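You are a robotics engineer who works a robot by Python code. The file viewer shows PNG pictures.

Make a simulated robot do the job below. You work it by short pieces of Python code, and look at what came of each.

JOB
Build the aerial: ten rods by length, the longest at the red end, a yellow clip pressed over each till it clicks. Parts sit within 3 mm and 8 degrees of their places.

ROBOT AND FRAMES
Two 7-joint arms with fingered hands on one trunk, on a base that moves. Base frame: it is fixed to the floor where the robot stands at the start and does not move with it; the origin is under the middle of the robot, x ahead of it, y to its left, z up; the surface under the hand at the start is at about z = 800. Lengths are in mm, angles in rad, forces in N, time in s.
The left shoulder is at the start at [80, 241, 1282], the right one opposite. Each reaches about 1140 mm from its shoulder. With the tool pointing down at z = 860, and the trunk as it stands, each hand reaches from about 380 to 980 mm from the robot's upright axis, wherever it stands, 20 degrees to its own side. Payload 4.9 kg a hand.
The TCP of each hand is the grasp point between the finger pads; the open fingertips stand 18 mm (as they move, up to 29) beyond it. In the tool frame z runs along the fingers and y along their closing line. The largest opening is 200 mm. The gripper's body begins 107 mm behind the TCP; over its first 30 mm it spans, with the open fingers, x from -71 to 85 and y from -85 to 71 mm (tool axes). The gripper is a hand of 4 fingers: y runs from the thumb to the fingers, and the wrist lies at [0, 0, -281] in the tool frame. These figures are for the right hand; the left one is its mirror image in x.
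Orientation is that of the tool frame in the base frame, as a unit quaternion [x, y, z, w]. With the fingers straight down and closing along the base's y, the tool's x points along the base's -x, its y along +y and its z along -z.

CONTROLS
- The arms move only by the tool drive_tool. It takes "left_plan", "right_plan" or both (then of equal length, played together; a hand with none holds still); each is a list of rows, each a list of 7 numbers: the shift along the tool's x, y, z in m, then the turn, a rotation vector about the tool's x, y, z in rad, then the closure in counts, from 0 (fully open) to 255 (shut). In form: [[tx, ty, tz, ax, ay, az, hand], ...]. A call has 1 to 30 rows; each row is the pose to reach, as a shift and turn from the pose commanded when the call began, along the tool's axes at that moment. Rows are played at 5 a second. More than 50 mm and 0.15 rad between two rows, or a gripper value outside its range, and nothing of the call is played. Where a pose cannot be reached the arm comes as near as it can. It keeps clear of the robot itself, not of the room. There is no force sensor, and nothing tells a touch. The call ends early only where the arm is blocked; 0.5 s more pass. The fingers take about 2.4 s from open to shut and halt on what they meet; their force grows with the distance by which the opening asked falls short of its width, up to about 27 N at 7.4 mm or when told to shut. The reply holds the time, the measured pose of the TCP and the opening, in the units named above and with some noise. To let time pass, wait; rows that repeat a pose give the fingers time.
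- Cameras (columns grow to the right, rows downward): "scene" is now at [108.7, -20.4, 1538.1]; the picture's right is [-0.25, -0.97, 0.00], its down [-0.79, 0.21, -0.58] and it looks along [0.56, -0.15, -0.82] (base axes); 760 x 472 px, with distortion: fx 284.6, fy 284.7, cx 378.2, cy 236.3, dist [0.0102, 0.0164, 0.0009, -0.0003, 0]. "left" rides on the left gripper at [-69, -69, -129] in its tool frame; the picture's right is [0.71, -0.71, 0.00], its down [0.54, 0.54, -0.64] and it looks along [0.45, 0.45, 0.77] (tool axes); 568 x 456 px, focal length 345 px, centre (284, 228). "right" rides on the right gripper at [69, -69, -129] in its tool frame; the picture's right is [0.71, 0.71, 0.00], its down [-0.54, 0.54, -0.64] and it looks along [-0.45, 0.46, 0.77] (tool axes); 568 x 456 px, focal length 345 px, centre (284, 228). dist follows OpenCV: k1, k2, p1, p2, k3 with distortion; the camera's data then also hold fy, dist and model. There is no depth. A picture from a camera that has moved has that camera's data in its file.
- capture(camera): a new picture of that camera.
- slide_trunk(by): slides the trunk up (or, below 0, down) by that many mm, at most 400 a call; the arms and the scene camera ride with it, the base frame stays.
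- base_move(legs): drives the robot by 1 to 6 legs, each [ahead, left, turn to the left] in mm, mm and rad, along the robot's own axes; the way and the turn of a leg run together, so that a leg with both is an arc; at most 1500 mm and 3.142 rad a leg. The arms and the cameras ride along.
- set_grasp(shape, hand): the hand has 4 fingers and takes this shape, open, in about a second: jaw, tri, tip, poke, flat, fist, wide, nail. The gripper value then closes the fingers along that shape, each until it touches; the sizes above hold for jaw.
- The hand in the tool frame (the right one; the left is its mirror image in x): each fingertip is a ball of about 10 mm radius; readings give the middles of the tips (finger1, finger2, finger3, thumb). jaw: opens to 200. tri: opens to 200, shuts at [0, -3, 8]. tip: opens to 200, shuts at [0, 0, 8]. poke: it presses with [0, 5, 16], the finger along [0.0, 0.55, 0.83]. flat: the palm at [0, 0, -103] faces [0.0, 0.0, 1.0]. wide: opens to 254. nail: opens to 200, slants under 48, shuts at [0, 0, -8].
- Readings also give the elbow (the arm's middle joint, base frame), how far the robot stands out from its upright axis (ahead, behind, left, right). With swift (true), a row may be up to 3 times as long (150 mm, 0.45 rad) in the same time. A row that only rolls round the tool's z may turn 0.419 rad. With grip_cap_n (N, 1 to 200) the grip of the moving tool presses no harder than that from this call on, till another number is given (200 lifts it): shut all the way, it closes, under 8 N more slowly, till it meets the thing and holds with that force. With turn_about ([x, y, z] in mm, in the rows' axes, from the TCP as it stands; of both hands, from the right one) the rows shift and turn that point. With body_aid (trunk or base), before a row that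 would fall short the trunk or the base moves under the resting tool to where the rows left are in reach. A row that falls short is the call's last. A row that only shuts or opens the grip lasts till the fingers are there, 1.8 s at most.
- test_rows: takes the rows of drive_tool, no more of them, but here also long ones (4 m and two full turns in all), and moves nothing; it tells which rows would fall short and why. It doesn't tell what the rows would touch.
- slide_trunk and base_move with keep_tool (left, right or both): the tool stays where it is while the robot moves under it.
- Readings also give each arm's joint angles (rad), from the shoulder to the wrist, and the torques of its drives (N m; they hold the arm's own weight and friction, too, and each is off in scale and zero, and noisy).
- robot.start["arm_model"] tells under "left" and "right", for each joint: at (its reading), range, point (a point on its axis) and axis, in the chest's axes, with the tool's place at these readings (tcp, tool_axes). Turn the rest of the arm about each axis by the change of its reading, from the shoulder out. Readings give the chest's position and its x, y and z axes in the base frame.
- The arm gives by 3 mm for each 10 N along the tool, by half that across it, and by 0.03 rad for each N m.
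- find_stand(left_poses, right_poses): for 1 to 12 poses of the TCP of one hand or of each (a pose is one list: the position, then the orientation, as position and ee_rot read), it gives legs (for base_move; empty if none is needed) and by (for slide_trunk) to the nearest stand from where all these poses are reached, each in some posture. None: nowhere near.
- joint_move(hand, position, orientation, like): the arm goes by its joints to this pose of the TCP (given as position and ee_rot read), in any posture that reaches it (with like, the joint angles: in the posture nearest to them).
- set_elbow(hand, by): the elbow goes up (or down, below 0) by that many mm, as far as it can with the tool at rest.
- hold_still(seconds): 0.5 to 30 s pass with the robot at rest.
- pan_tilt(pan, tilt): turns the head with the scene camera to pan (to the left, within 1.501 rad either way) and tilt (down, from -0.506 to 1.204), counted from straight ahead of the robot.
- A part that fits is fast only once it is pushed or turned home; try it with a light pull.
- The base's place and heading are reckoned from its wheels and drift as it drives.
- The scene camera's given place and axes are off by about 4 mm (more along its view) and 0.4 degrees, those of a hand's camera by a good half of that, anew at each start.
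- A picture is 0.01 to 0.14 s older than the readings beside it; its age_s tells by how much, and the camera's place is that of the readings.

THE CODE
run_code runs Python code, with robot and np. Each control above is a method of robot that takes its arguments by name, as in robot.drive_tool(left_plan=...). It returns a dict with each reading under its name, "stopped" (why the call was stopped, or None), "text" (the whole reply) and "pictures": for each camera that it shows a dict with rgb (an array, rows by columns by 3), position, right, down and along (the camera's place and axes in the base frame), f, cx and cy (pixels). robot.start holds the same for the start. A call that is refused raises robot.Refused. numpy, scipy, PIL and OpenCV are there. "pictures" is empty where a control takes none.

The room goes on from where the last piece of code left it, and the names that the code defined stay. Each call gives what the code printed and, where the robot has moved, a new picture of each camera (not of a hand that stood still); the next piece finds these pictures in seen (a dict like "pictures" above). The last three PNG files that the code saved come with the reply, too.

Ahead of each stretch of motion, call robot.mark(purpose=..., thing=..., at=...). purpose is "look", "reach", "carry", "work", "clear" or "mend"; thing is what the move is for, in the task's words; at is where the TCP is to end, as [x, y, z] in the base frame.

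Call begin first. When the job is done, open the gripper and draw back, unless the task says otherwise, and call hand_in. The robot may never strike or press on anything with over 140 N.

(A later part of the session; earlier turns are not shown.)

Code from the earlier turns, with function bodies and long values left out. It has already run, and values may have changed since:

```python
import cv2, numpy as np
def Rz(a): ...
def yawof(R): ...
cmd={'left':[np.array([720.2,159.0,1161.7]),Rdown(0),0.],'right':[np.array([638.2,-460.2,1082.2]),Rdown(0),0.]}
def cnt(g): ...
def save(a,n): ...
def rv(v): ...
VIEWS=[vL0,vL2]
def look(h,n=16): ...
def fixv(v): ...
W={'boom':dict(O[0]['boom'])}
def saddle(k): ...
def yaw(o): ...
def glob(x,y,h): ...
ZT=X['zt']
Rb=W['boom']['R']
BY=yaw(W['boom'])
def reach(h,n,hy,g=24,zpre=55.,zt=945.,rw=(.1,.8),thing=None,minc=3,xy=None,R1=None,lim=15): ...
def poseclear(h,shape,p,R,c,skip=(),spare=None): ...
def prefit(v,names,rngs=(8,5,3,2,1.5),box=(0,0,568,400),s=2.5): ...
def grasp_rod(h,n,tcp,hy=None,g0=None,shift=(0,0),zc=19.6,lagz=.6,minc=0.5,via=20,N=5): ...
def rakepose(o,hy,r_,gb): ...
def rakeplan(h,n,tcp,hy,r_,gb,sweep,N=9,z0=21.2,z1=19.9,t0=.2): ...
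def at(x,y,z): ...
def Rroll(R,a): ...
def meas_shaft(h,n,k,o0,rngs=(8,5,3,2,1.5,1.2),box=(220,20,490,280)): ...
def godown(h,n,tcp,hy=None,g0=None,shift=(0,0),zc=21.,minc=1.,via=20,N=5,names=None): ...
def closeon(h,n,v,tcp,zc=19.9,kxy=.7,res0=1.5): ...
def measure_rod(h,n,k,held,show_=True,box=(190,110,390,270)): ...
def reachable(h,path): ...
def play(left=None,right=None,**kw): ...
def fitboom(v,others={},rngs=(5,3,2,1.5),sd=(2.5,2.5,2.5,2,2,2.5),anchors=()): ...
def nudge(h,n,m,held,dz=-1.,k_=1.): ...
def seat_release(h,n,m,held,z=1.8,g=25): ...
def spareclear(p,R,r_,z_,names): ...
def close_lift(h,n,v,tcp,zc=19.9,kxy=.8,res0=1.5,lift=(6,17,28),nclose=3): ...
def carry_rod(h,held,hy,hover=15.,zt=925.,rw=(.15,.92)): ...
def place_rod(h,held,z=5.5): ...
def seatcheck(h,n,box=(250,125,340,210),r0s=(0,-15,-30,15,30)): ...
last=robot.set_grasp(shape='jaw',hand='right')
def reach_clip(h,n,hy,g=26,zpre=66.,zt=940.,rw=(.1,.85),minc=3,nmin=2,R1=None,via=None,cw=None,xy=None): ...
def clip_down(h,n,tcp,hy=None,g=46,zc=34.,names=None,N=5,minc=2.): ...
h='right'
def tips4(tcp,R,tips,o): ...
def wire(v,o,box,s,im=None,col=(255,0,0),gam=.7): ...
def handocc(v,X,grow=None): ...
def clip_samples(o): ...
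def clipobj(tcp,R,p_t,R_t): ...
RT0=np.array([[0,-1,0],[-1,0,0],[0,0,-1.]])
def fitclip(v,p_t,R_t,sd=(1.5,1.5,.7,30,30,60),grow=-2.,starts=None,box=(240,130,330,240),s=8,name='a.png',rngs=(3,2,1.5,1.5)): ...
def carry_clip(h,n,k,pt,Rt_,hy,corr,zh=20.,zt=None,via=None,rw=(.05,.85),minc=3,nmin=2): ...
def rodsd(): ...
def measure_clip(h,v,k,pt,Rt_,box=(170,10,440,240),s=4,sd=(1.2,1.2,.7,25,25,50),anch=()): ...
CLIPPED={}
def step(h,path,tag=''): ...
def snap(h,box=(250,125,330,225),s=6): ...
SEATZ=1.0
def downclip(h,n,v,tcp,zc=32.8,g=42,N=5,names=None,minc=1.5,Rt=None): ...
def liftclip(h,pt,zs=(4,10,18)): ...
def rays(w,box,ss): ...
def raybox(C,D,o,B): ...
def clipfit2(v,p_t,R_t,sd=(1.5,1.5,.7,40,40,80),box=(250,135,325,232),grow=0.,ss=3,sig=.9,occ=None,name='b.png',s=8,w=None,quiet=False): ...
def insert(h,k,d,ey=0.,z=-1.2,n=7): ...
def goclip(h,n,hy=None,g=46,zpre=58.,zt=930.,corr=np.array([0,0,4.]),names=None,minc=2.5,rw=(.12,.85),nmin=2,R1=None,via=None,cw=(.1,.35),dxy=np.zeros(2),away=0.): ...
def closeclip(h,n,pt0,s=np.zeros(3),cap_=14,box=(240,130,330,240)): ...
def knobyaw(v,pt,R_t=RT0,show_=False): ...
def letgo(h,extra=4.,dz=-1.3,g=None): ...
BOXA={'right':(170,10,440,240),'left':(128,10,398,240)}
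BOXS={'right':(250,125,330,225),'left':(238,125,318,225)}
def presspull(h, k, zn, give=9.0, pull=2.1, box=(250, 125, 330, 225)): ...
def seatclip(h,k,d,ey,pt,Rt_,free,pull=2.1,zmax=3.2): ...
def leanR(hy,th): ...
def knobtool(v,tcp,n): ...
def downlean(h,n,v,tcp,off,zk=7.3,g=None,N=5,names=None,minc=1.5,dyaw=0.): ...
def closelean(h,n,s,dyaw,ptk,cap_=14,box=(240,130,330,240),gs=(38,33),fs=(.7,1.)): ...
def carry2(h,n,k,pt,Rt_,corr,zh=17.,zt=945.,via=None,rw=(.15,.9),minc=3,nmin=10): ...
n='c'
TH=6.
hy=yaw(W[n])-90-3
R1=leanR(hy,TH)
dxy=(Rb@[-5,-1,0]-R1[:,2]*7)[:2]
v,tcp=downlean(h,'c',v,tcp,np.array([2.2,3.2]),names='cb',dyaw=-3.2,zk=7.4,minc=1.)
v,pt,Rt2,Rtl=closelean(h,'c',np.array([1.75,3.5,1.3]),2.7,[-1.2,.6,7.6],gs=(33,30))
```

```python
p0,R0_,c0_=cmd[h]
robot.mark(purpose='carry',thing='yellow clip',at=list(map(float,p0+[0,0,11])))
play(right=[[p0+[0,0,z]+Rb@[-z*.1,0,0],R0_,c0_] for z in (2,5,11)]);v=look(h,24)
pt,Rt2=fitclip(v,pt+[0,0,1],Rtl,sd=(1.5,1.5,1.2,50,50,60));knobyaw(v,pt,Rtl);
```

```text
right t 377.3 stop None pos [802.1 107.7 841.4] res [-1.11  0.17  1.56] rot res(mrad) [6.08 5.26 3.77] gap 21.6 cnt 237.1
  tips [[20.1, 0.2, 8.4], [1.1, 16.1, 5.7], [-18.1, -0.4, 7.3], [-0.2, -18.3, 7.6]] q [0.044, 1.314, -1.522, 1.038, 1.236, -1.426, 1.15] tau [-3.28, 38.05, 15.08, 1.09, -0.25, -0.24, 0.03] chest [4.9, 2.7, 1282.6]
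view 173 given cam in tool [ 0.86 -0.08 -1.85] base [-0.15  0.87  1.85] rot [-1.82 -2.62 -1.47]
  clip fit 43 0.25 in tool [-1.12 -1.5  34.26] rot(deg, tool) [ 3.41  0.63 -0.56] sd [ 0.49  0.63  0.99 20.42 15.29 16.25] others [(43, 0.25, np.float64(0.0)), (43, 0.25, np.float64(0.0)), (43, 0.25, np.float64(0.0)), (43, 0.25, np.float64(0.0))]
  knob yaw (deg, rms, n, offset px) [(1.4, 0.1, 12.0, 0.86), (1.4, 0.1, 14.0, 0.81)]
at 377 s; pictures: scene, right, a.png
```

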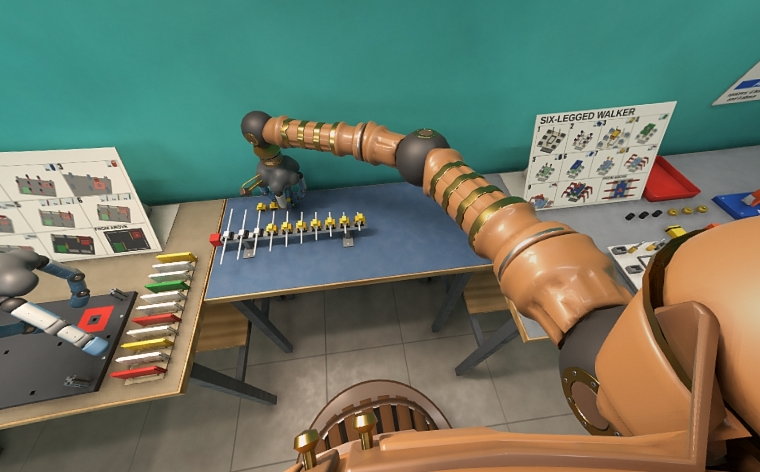

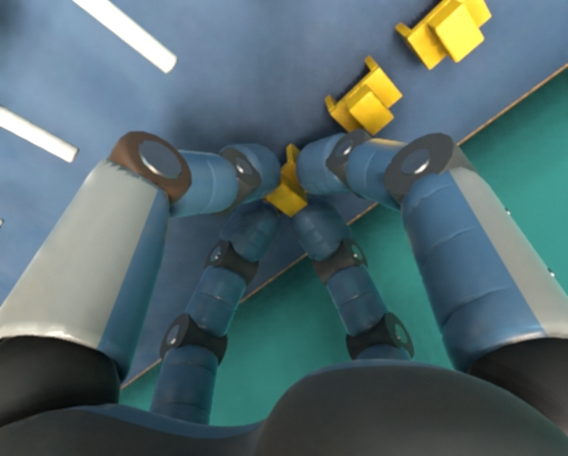

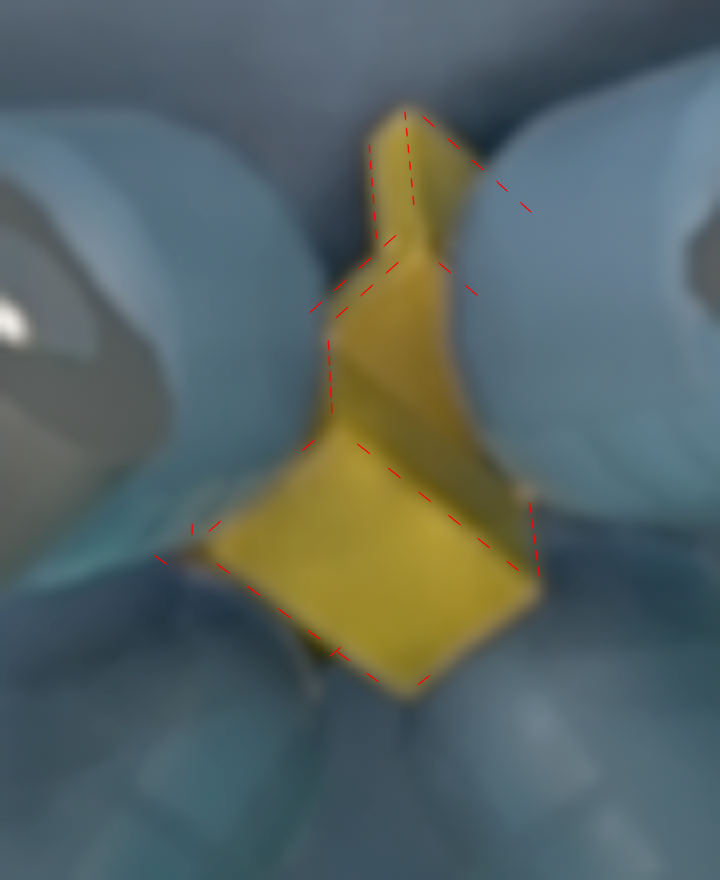

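```python
pt=np.array([-1.45,-1.5,34.2]);Rt_=rv(np.radians([4.5,0.,0.5]))@RT0
v=carry2(h,'c',3,pt,Rt_,np.array([-1.3,2.6,6.3]),zh=17.5)
w,pt2,Rt2,d,e=measure_clip(h,v,3,pt,Rt_);knobyaw(v,pt2,Rt_);FREE=w['tcp'][0][2]-cmd[h][0][2];print(FREE)
```

```text
right rows 10 clearance {'wall': (11.0, 0, (0, 58, -46)), 'table': (14.1, 0, (-13, -8, 31)), 'B': (14.8, 0, (0, -58, -46)), 'E': (4.2, 9, (10, -8, 31)), 'd': (11.8, 9, (-13, 5, 32)), 'boom': (11.2, 9, (10, 5, 32))}
right t 379.6 stop None pos [664.9 198.7 914.2] res [-0.55  0.1   2.08] rot res(mrad) [6.21 3.08 3.79] gap 19.8 cnt 237.2
  tips [[16.8, -1.6, 7.5], [0.2, 15.3, 6.9], [-15.2, 0.3, 5.9], [-0.2, -18.3, 7.6]] q [0.005, 1.372, -1.506, 1.391, 1.286, -1.583, 1.484] tau [-2.03, 34.69, 17.93, 1.43, -0.22, -0.09, -0.02] chest [5.1, 2.9, 1281.1]
view 174 given cam in tool [-0.46 -1.02 -2.32] base [-1.24 -0.34  2.24] rot [-2.02 -2.56 -0.85]
  boom fit 79 0.08 correction [-1.55  1.37  4.07 -0.47 -0.34  0.95] others [(79, np.float64(0.0)), (79, np.float64(0.0)), (79, np.float64(0.0)), (57, np.float64(2.7)), (26, np.float64(3.3))]
  clip fit 40 0.19 in tool [ 0.13 -2.11 34.6 ] rot(deg, tool) [ 5.24 -0.05 -2.82] sd [ 0.36  0.59  0.65 18.24 13.07 22.99] others [(39, 0.2, np.float64(0.2)), (37, 0.19, np.float64(0.2)), (37, 0.19, np.float64(0.2)), (22, 0.2, np.float64(1.8))]
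clip rel saddle [-1.37  0.55 16.9 ] [ 3.59 -0.92 -0.15]
by the prior grip [-0.77 -1.02 17.34] [ 0.27 -0.2  -0.31]
  knob yaw (deg, rms, n, offset px) [(1.9, 0.29, 14.0, 0.75), (-0.5, 0.11, 13.0, -0.15)]
6.152687717154322
at 380 s; pictures: scene, right, b.png, a.png
```

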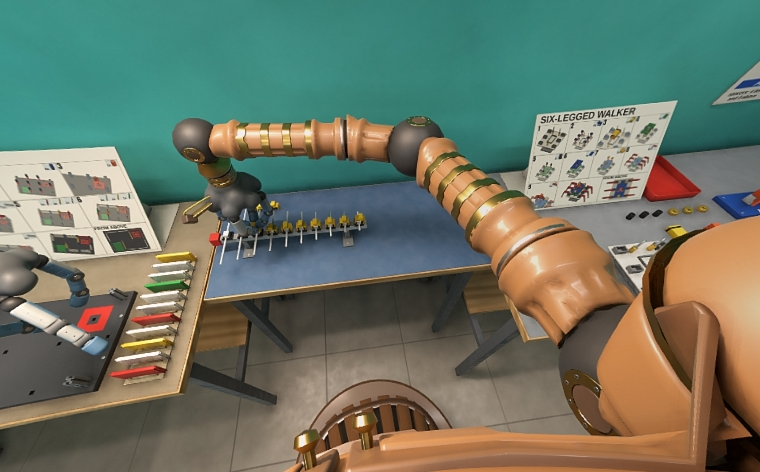

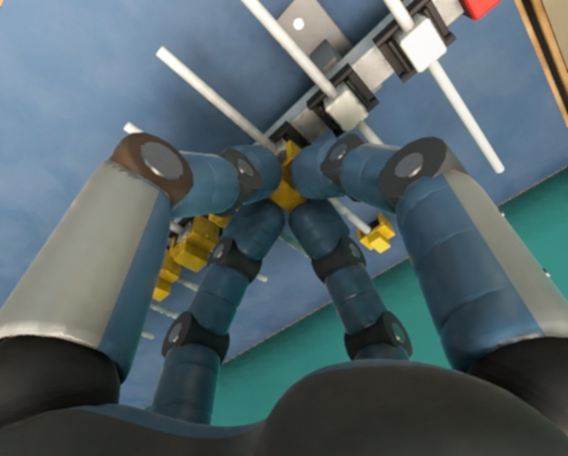

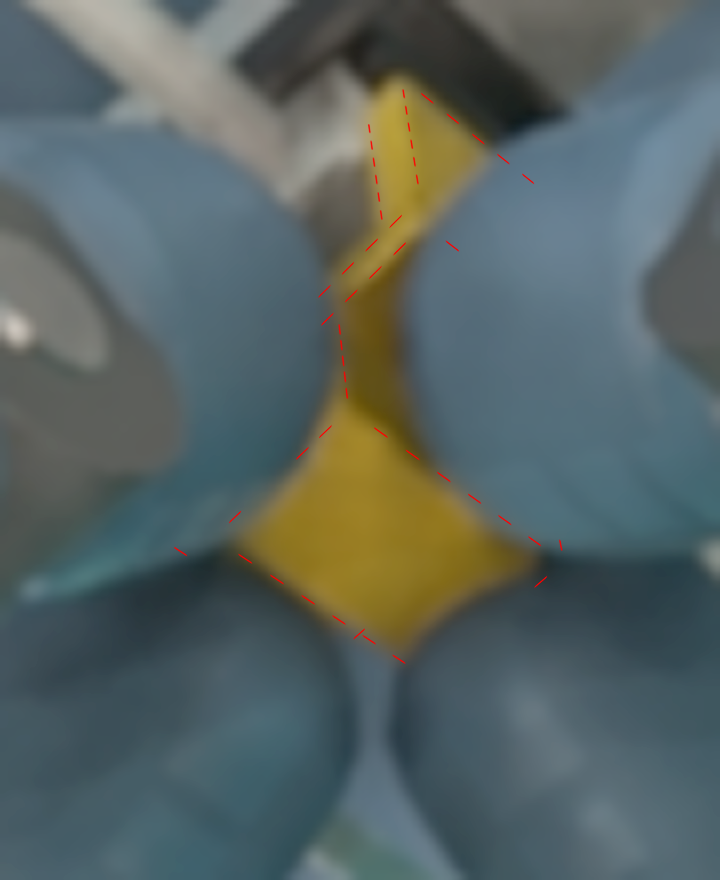

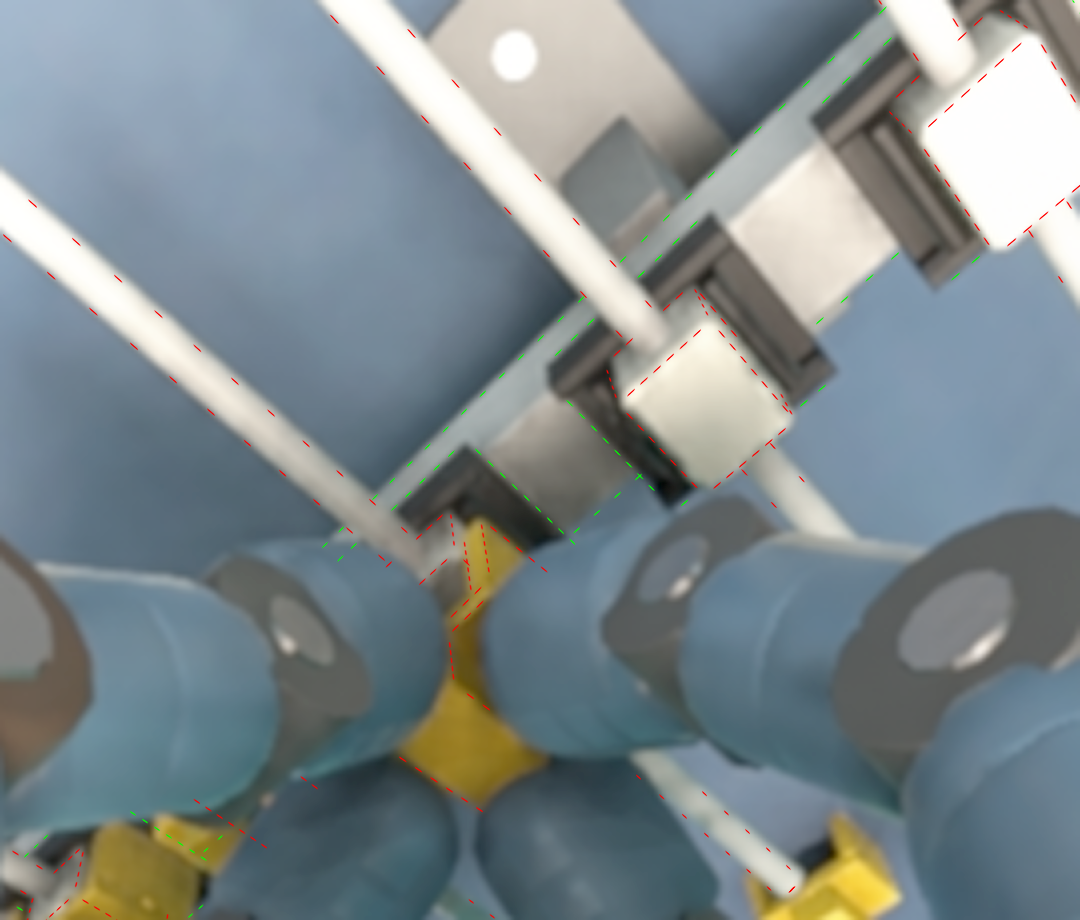

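```python
pt=np.array([-1.15,-2.4,37.5]);Rt_=rv(np.radians([4.7,0.,-0.5]))@RT0
w,pt2,Rt2,d,e=measure_clip(h,v,3,pt,Rt_,sd=(1.2,1.2,1.0,25,25,40));knobyaw(v,pt2,Rt_);
save(wire(fixv(v),clipobj(*v['tcp'],pt,Rt_),(240,125,330,235),8),'c.png')
```

```text
boom fit 79 0.08 correction [-1.55  1.37  4.07 -0.47 -0.34  0.95] others [(79, np.float64(0.0)), (79, np.float64(0.0)), (79, np.float64(0.0)), (57, np.float64(2.7)), (26, np.float64(3.3))]
  clip fit 39 0.14 in tool [-0.96 -1.67 37.39] rot(deg, tool) [ 5.64  0.8  -0.56] sd [ 0.42  0.52  0.85 15.35 13.08 16.89] others [(39, 0.14, np.float64(0.0)), (39, 0.14, np.float64(0.0)), (39, 0.15, np.float64(0.0)), (36, 0.16, np.float64(0.1))]
clip rel saddle [-0.71 -0.51 14.15] [ 1.38 -1.32 -1.08]
by the prior grip [-1.42 -0.72 13.99] [ 1.27 -0.39 -0.27]
  knob yaw (deg, rms, n, offset px) [(3.5, 0.3, 14.0, 0.96), (0.1, 0.09, 13.0, 0.63)]
at 380 s; pictures: b.png, a.png, c.png
```

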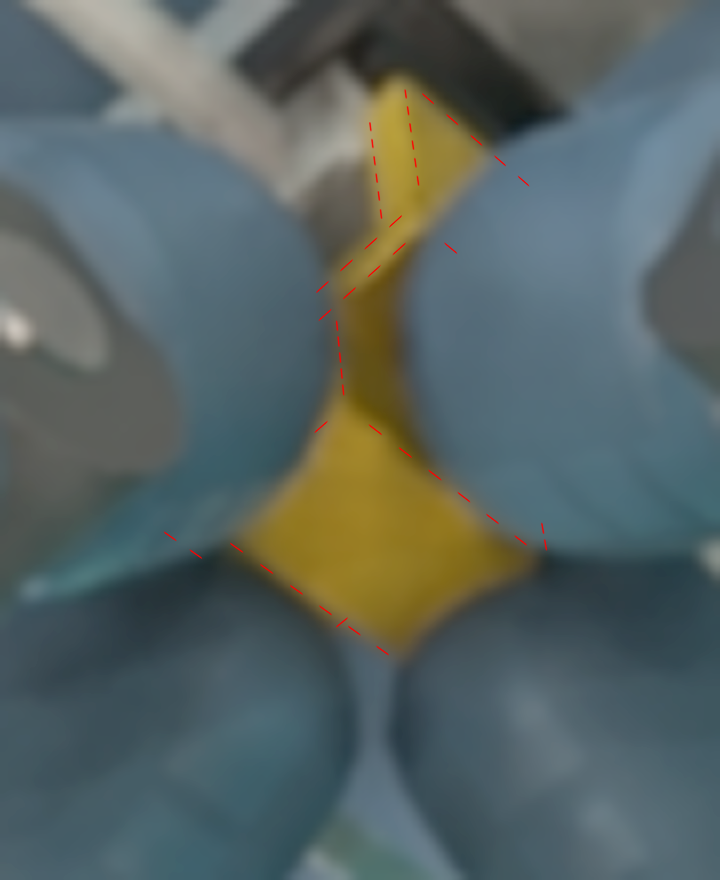

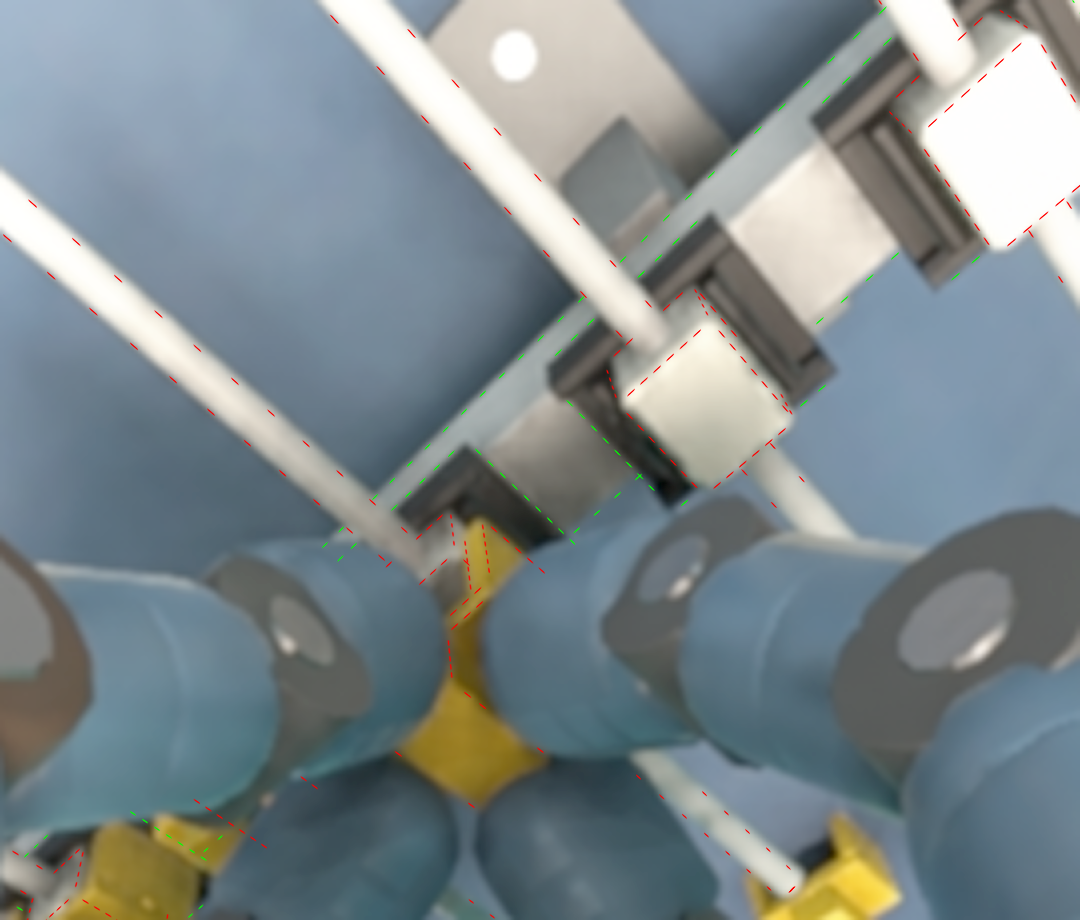

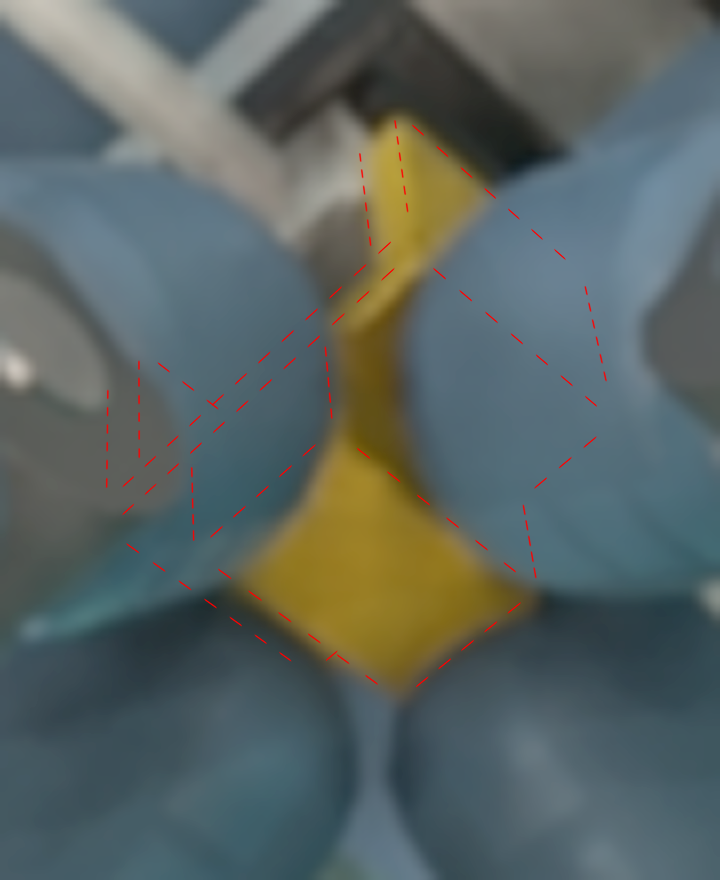

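```python
pt=np.array([-1.1,-1.8,37.4]);Rt_=rv(np.radians([5.2,0.4,-0.5]))@RT0
v=seatclip(h,3,[-.55,-.7,14.0],.9,pt,Rt_,6.0)
```

```text
right t 381.5 stop None pos [666.1 198.  901.8] res [ 0.02 -1.23  4.88] rot res(mrad) [2.52 1.8  3.73] gap 20.2 cnt 237.2
  tips [[17.2, 0.3, 7.5], [1.1, 14.9, 6.3], [-15.0, -0.2, 7.1], [-0.5, -17.4, 5.7]] q [0.0, 1.354, -1.511, 1.374, 1.271, -1.573, 1.491] tau [-3.79, 31.5, 16.26, 2.96, 0.22, 0.27, 0.13] chest [4.8, 2.8, 1281.2]
view 175 given cam in tool [ 0.89 -0.87 -0.68] base [-0.8   1.    0.61] rot [0.38 1.58 0.63]
  boom fit 81 0.08 correction [-1.62  2.95  3.69 -0.73 -0.33  1.36] others [(81, np.float64(0.0)), (81, np.float64(0.0)), (61, np.float64(2.8)), (59, np.float64(3.2)), (28, np.float64(3.5))]
  clip fit 35 0.17 in tool [-0.9  -1.67 37.35] rot(deg, tool) [ 6.35  1.14 -1.02] sd [ 0.52  0.69  1.22 22.1  14.74 23.97] others [(35, 0.17, np.float64(0.0)), (35, 0.17, np.float64(0.0)), (35, 0.17, np.float64(0.0)), (34, 0.17, np.float64(0.0))]
clip rel saddle [0.35 0.39 1.41] [ 0.97 -1.94 -1.19]
by the prior grip [0.23 0.19 1.35] [ 0.41 -0.79 -0.46]
press t 382.7 cmd z 890.5 pos [666.  198.8 899.6] res [-0.08 -0.43  9.11] tau [-4.58 25.76 11.78  0.8 ] tips [5.6 6.3 6.3 5.7] [16.3  14.94 15.61 17.41]
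pull  t 384.0 cmd z 901.6 pos [665.9 199.4 905.7] res [-0.18  0.17  4.11] tau [-3.02 34.56 16.76  1.07] tips [6.8 6.3 6.8 5.7] [16.76 14.94 15.1  17.41]
view 176 given cam in tool [-0.45 -0.81 -0.27] base [-0.87 -0.35  0.21] rot [-1.03  0.17 -0.01]
  boom fit 82 0.1 correction [-1.67  2.18  3.24 -1.64 -0.06  2.35] others [(82, np.float64(0.0)), (82, np.float64(0.0)), (82, np.float64(0.0)), (55, np.float64(2.6)), (26, np.float64(5.4))]
  clip fit 35 0.19 in tool [-0.95 -1.77 37.55] rot(deg, tool) [ 6.47  0.79 -1.1 ] sd [ 0.53  0.64  1.14 18.93 15.54 18.76] others [(35, 0.19, np.float64(0.0)), (35, 0.19, np.float64(0.0)), (35, 0.21, np.float64(0.0)), (35, 0.21, np.float64(0.0))]
clip rel saddle [-0.06  1.01  4.65] [ 1.11 -2.08 -0.95]
by the prior grip [-0.11  0.86  4.79] [ 0.47 -0.81 -0.56]
true rise of the hand from light push to pull 3.44 give in the pull -1.34
at 384 s; pictures: scene, right, c.png, b.png, a.png
```

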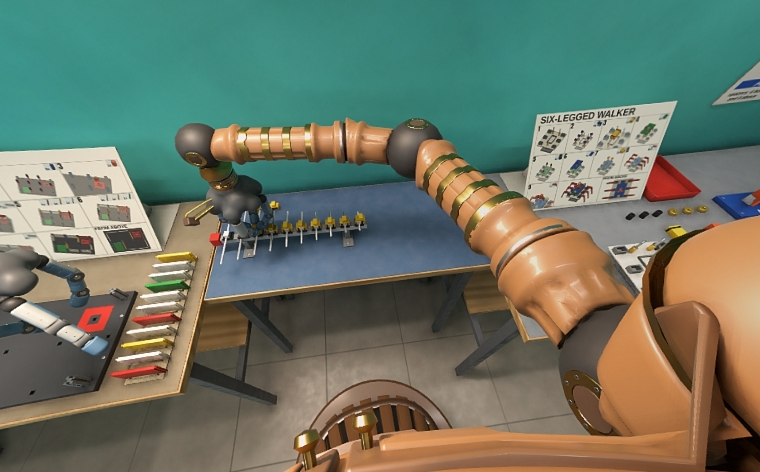

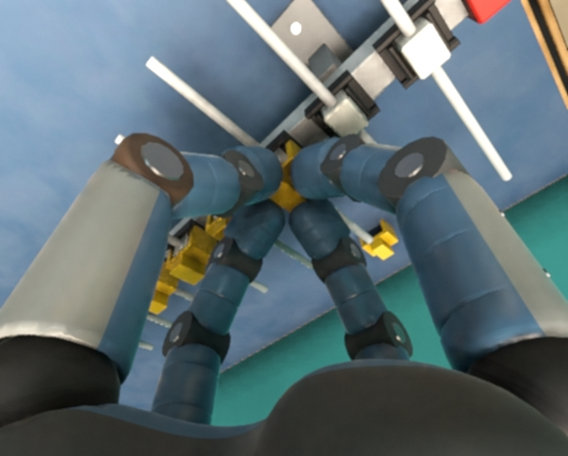

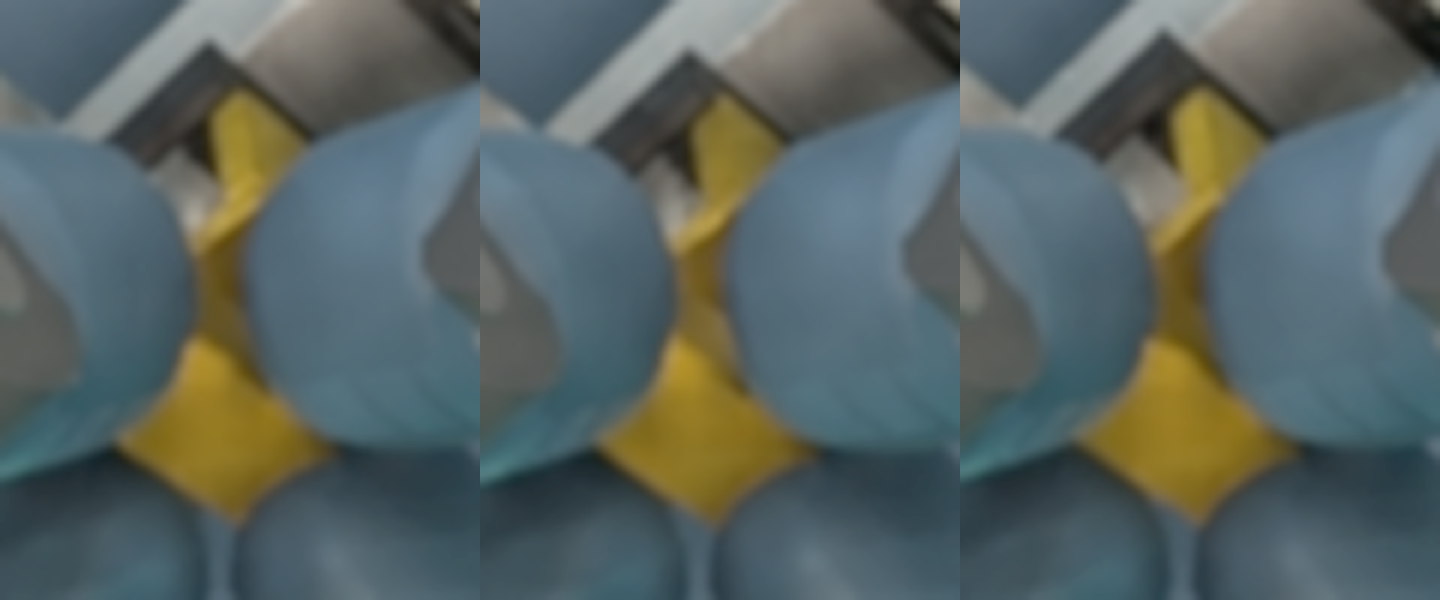

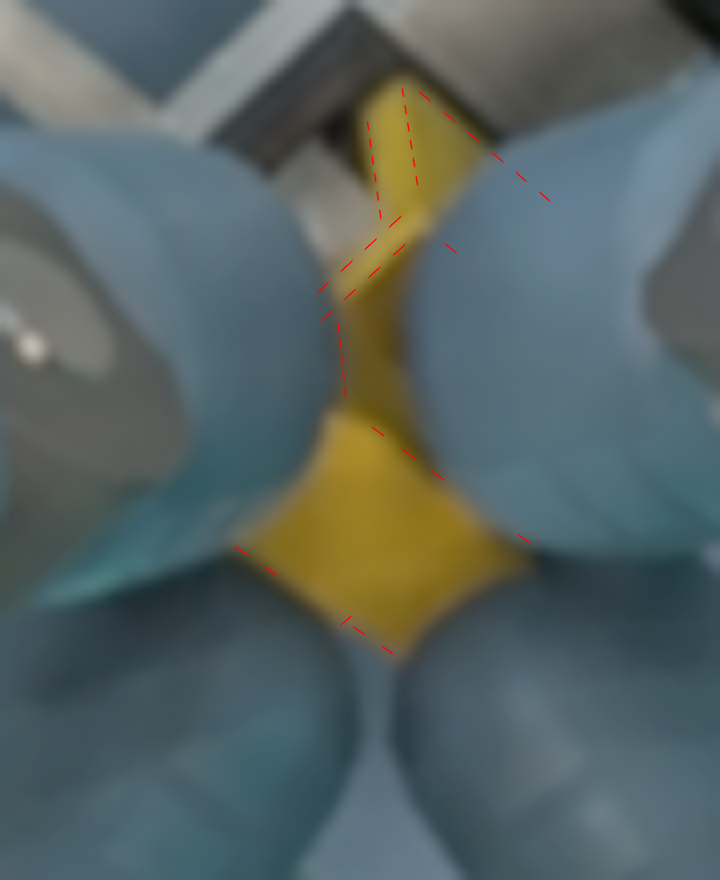

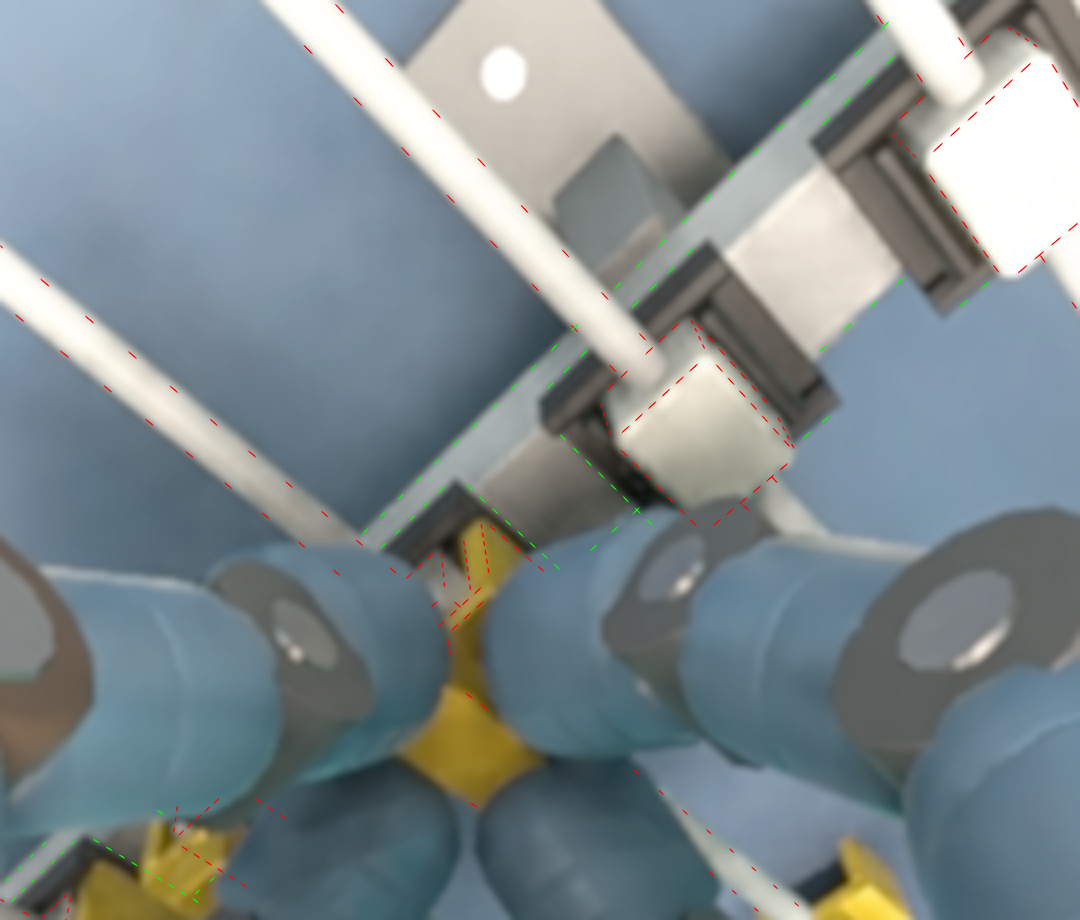

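```python
def truez(h):
    import io,contextlib
    with contextlib.redirect_stdout(io.StringIO()):
        v=look(h,24);w=fitboom(v,others=dict(rodsd(),**{n:W[n] for n in CLIPPED.values()}))
    return w['tcp'][0][2],v,w
def pullcheck(h,k,pt,Rt_,free,pull=1.9):
    p0,R0_,c=cmd[h];ims=[snap(h,BOXS[h])];z1,_,w=truez(h);zn=z1+.3-free
    print('pressed: tcp over saddle',round(z1-saddle(k)[2],2),'give',round(z1-p0[2]-free,1))
    r,p=step(h,[[np.r_[p0[:2],z],R0_,c] for z in (zn-5.5,zn-1.5,zn+.9,zn+pull)],'pull ');ims.append(snap(h,BOXS[h]));save(np.hstack(ims),'c.png')
    v=look(h,24);w,pt2,Rt2,d,e=measure_clip(h,v,k,pt,Rt_,sd=(1.2,1.2,1.5,30,30,50),box=BOXA[h])
    print('true rise of the hand from press to pull',round(w['tcp'][0][2]-z1,2),'give in the pull',round(free-(w['tcp'][0][2]-cmd[h][0][2]),2));return v
p0,R0_,c=cmd[h];q0=p0+Rb@[0,-.4,0]
robot.mark(purpose='mend',thing='yellow clip',at=list(map(float,saddle(3)+[0,0,36.])))
r,p=step(h,[[np.r_[q0[:2],z],R0_,c] for z in (904.5,906,903.5,900,897,894,891,888.5)],'press')
pt=np.array([-.3,-2.5,35.6])
v=pullcheck(h,3,pt,Rt_,6.8)
```

```text
press t 386.0 cmd z 888.5 pos [667.6 199.2 899.4] res [ 1.57  0.37 10.9 ] tau [-4.7  25.42 11.75  0.14] tips [7.5 5.5 6.2 5.7] [16.21 15.31 14.21 17.41]
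pressed: tcp over saddle 37.02 give 8.4
pull  t 387.1 cmd z 899.1 pos [667.7 199.3 899.7] res [1.67 0.47 0.57] tau [-2.45 36.46 20.11  3.57] tips [7.5 5.5 6.9 6.9] [16.21 15.31 14.4  16.9 ]
view 178 given cam in tool [-0.04 -2.6  -1.1 ] base [-2.66  0.29  0.9 ] rot [-3.87 -1.73 -0.02]
  boom fit 75 0.1 correction [-3.16  1.43  4.36 -1.21 -0.26  2.3 ] others [(75, np.float64(0.0)), (75, np.float64(0.0)), (75, np.float64(0.0)), (54, np.float64(3.2)), (27, np.float64(3.4))]
  clip fit 25 0.15 in tool [-0.33 -2.26 35.58] rot(deg, tool) [ 6.44  0.82 -2.69] sd [ 0.52  0.7   1.18 22.07 17.26 27.3 ] others [(25, 0.15, np.float64(0.0)), (26, 0.19, np.float64(0.2)), (24, 0.14, np.float64(0.0)), (25, 0.21, np.float64(1.3))]
clip rel saddle [-0.33  0.78  1.69] [ 2.68 -2.1  -0.89]
by the prior grip [-0.57  0.81  1.66] [ 0.47 -0.88 -0.5 ]
true rise of the hand from press to pull 0.33 give in the pull 1.87
at 387 s; pictures: scene, right, c.png, b.png, a.png
```

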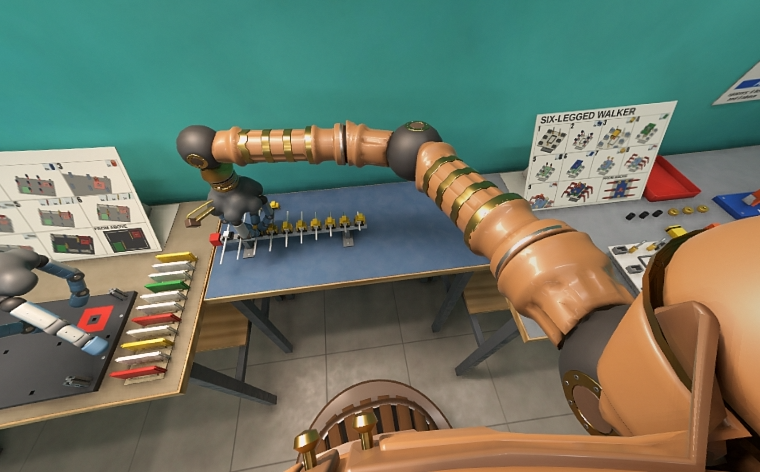

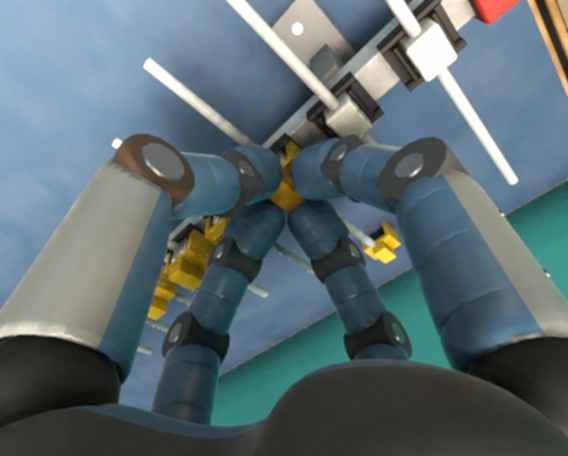

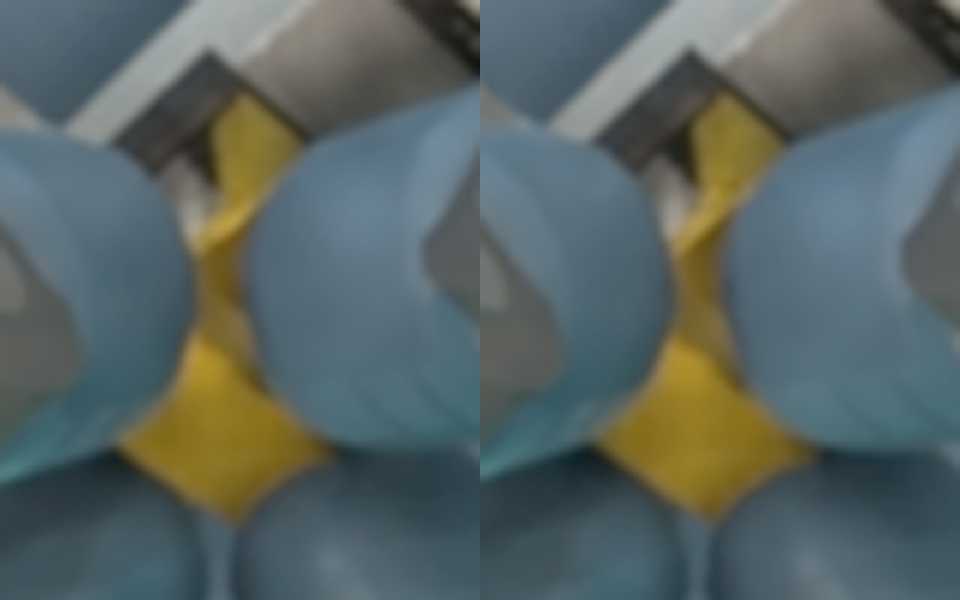

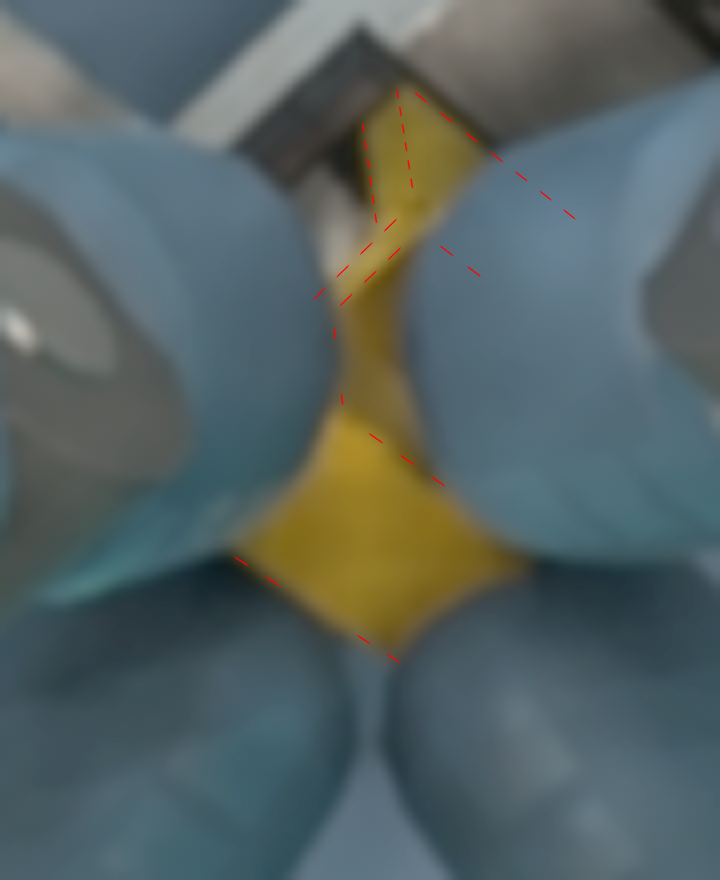

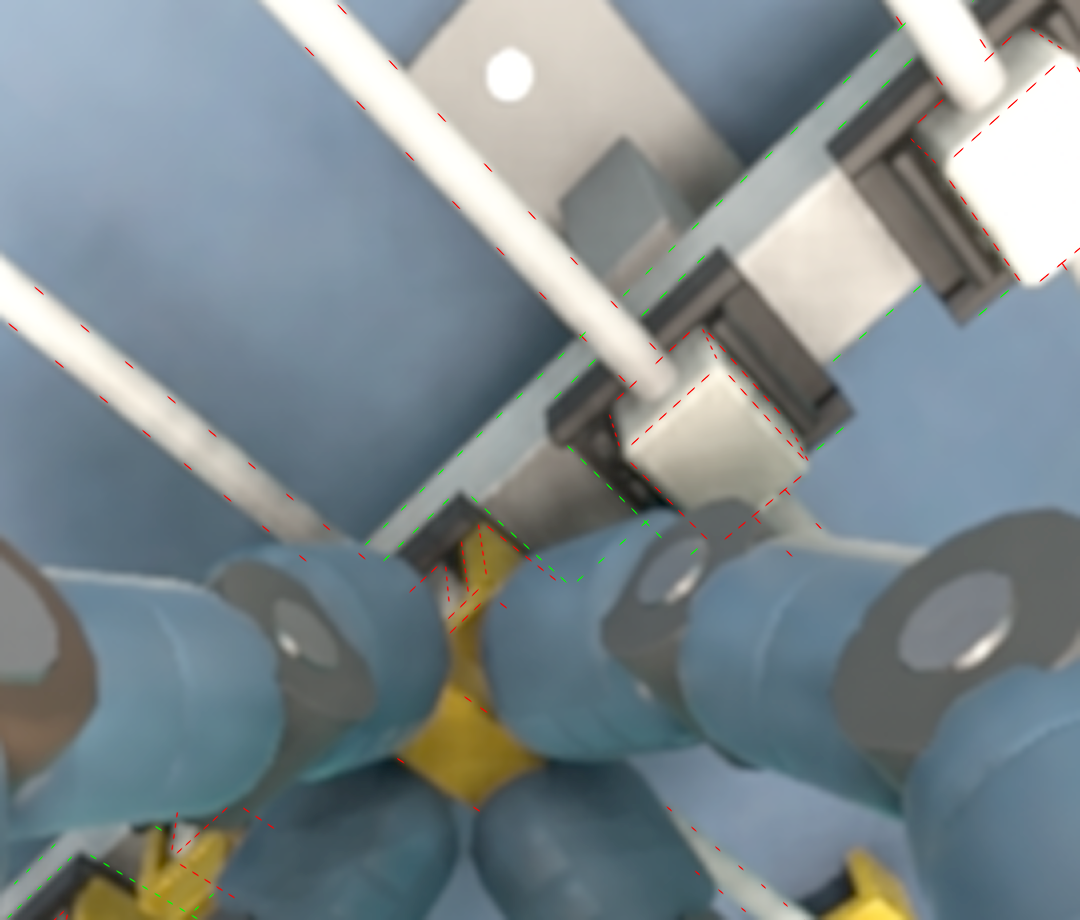

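```python
W['c']=dict(W['c'],p=saddle(3)+[0,0,SEATZ],R=Rb.copy());CLIPPED[3]='c'
rr=letgo(h,g=29,dz=-.6)
save(snap(h,(220,100,360,250),6),'c.png')
N_,t_=prefit(VIEWS[173],'ba',box=(300,0,520,160),s=4);print(t_-VIEWS[173]['tcp'][0]);W.update(N_)
```

```text
right t 388.6 stop None pos [666.6 198.5 901.6] res [ 0.57 -0.33  3.07] rot res(mrad) [2.47 1.86 5.23] gap 29.9 cnt 218.0
  tips [[23.2, 0.5, 6.5], [0.4, 22.4, 6.8], [-21.6, -0.2, 6.6], [-0.2, -24.0, 7.4]] q [0.0, 1.354, -1.513, 1.375, 1.267, -1.571, 1.492] tau [-2.83, 34.7, 17.27, 1.23, -0.02, -0.55, 0.03] chest [5.6, 4.7, 1281.9]
tip radii [23.21 22.4  21.6  24.  ]
  fit: [(0, 'b', 87, 0.17), (0, 'a', 63, 0.14)]
   zt [797.6] +- [0.77]
   b144 [810.17 159.17  -6.32] +- [0.63 0.56 0.44]
   a235 [814.43 200.58  -6.84] +- [0.63 0.56 0.34]
   v0 [0.   0.01 0.09 0.18 0.06 0.01] +- [0.5  0.5  0.49 1.44 1.46 1.5 ]
b shift [-2.37 -1.38] -0.0 local [ 148.83 -106.67] 0.6
a shift [ 0.81 -2.55] -0.1 local [148.05 -65.05] 0.1
[0.   0.   3.33]
at 389 s; pictures: scene, right, c.png, a.png
```

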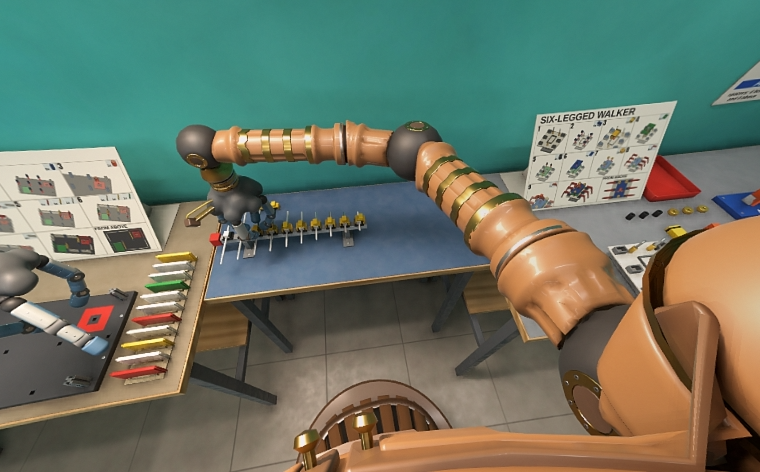

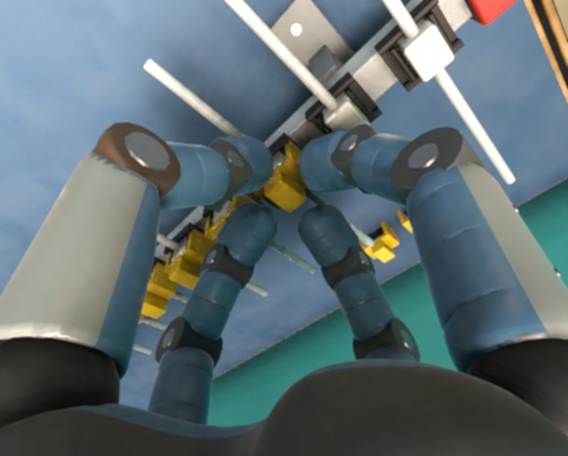

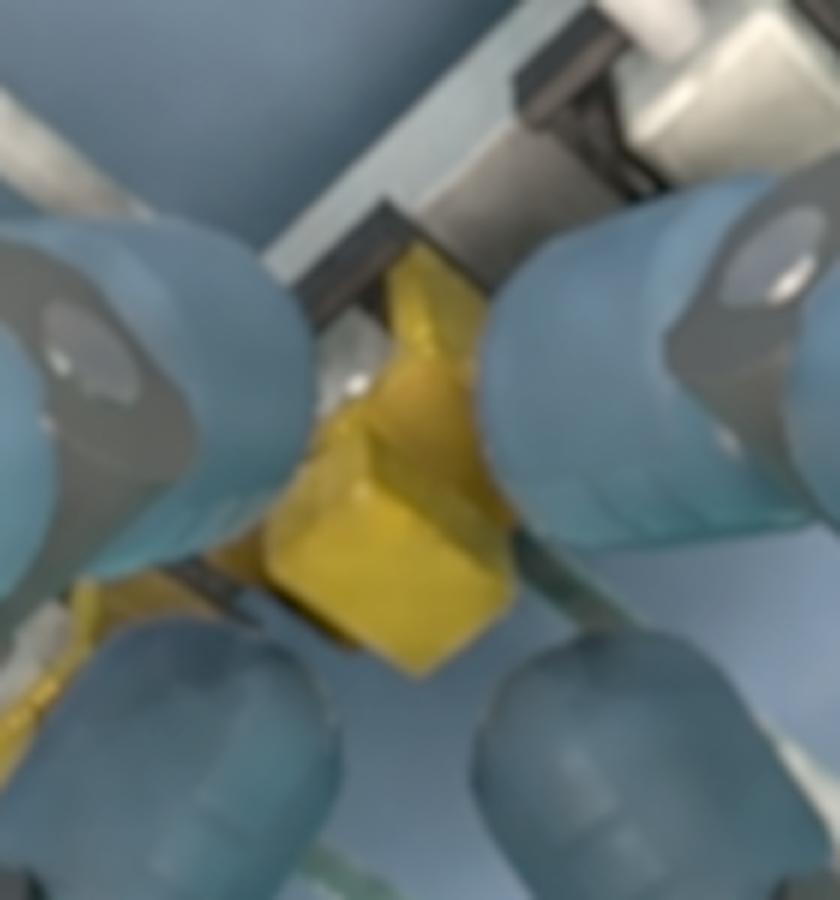

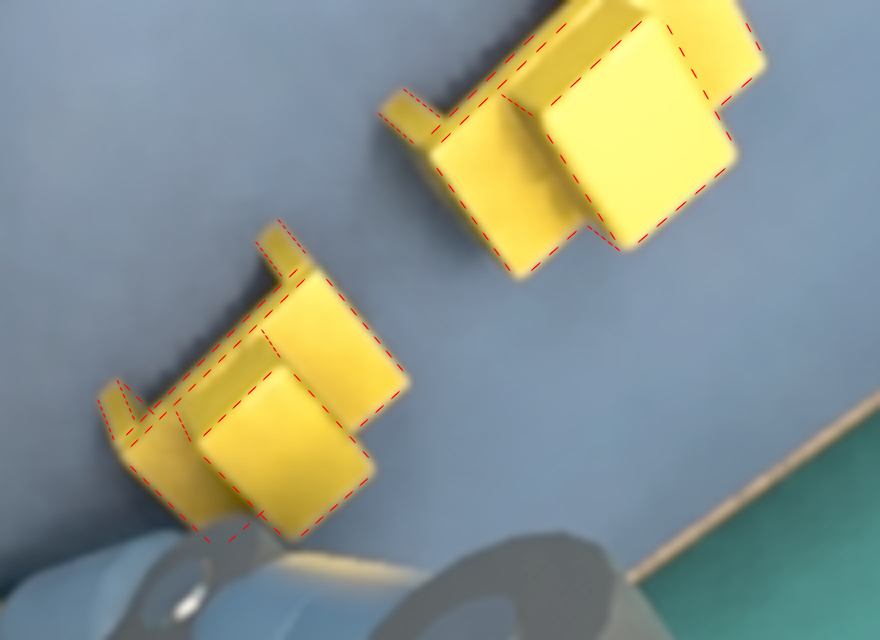

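```python
print(cmd[h][0],cmd[h][2],yawof(cmd[h][1]),last['time_s'],last['right_finger_gap'],last['right_fingertips'],CLIPPED)
n='b'
for TH in (4,5):
    for dyw in (0,-1.5):
        R=leanR(yaw(W[n])-90+dyw,TH);p=W[n]['p']+[0,0,26]-R[:,2]*8.8
        print(TH,dyw,[(g,o_,poseclear(h,'jaw',p+Rb@[*o_,0],R,cnt(g))) for g,o_ in ((29,(-1.5,-4.5)),(22,(0,-1)))])
```

```text
[666.03 198.83 898.53] 218.025 -97.35064093136349 388.6 29.9 [[23.2, 0.5, 6.5], [0.4, 22.4, 6.8], [-21.6, -0.2, 6.6], [-0.2, -24.0, 7.4]] {10: 'j', 9: 'i', 8: 'h', 7: 'g', 6: 'f', 5: 'e', 4: 'd', 3: 'c'}
4 0 [(29, (-1.5, -4.5), {'wall': 3.8, 'J': 2.9, 'a': 1.4, 'b': 1.4}), (22, (0, -1), {'wall': 5.3, 'E': 11.6, 'J': 8.2, 'a': 1.4, 'b': 1.4})]
4 -1.5 [(29, (-1.5, -4.5), {'wall': 3.8, 'J': 4.4, 'a': 1.5, 'b': 1.4}), (22, (0, -1), {'wall': 5.3, 'E': 10.0, 'J': 9.5, 'a': 1.4, 'b': 1.4})]
5 0 [(29, (-1.5, -4.5), {'wall': 4.8, 'J': 2.3, 'a': 1.4, 'b': 1.4}), (22, (0, -1), {'wall': 6.3, 'E': 11.4, 'J': 7.6, 'a': 1.3, 'b': 1.4})]
5 -1.5 [(29, (-1.5, -4.5), {'wall': 4.8, 'J': 3.9, 'a': 1.5, 'b': 1.4}), (22, (0, -1), {'wall': 6.3, 'E': 9.8, 'J': 9.0, 'a': 1.4, 'b': 1.4})]
at 389 s; pictures: none, as the robot has not moved
```

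```python
n='b';TH=4.5;hy=yaw(W[n])-90-1.5
R1=leanR(hy,TH);dxy=(Rb@[-2.5,-3.5,0]-R1[:,2]*8.8)[:2]
v,tcp=goclip(h,'b',hy=hy,R1=R1,g=29,zpre=54,zt=925,dxy=dxy,away=1.,minc=2.,cw=(.12,.4),nmin=9,names='ba')
print('knob in tool',knobtool(v,tcp,n))
```

```text
right rows 9 clearance {'c': (5.6, 0, (0, -24, 8)), 'd': (5.4, 0, (-24, 0, 8)), 'wall': (5.3, 8, (0, 65, -47)), 'J': (11.9, 8, (0, -57, -36)), 'a': (14.8, 8, (24, 0, 8))}
right t 391.2 stop None pos [805.3 156.9 853.7] res [-1.28  0.82  1.77] rot res(mrad) [2.65 0.45 3.53] gap 29.5 cnt 218.0
  tips [[23.8, 0.3, 8.3], [0.0, 24.9, 8.1], [-25.6, -0.4, 7.4], [-0.1, -24.4, 8.5]] q [-0.099, 1.333, -1.475, 0.855, 1.262, -1.442, 1.093] tau [-3.18, 39.73, 13.08, 2.4, -0.26, -0.07, 0.15] chest [5.3, 3.7, 1282.8]
view 179 given cam in tool [ 0.12 -0.72 -1.05] base [-0.78  0.22  0.99] rot [ 0.76  0.27 -0.71]
  fit: [(0, 'b', 48, 0.17), (0, 'a', 80, 0.26)]
   zt [798.12] +- [1.06]
   b631 [809.81 159.9   -6.43] +- [0.72 0.71 0.65]
   a684 [813.97 201.1   -6.86] +- [0.71 0.59 0.49]
   v0 [ 0.   -0.    0.08 -0.27  0.25 -0.  ] +- [0.5  0.5  0.49 1.47 1.48 1.5 ]
b shift [-0.36  0.73] -0.1 local [ 148.39 -105.99] 0.5
a shift [-0.46  0.52] -0.0 local [147.52 -64.59] 0.1
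dz [0.  0.  2.8] clip in tool [ 3.36 -0.25 55.74] yaw 1.2050087566141485
knob in tool [ 3.46  1.77 29.82]
at 391 s; pictures: scene, right, a.png
```

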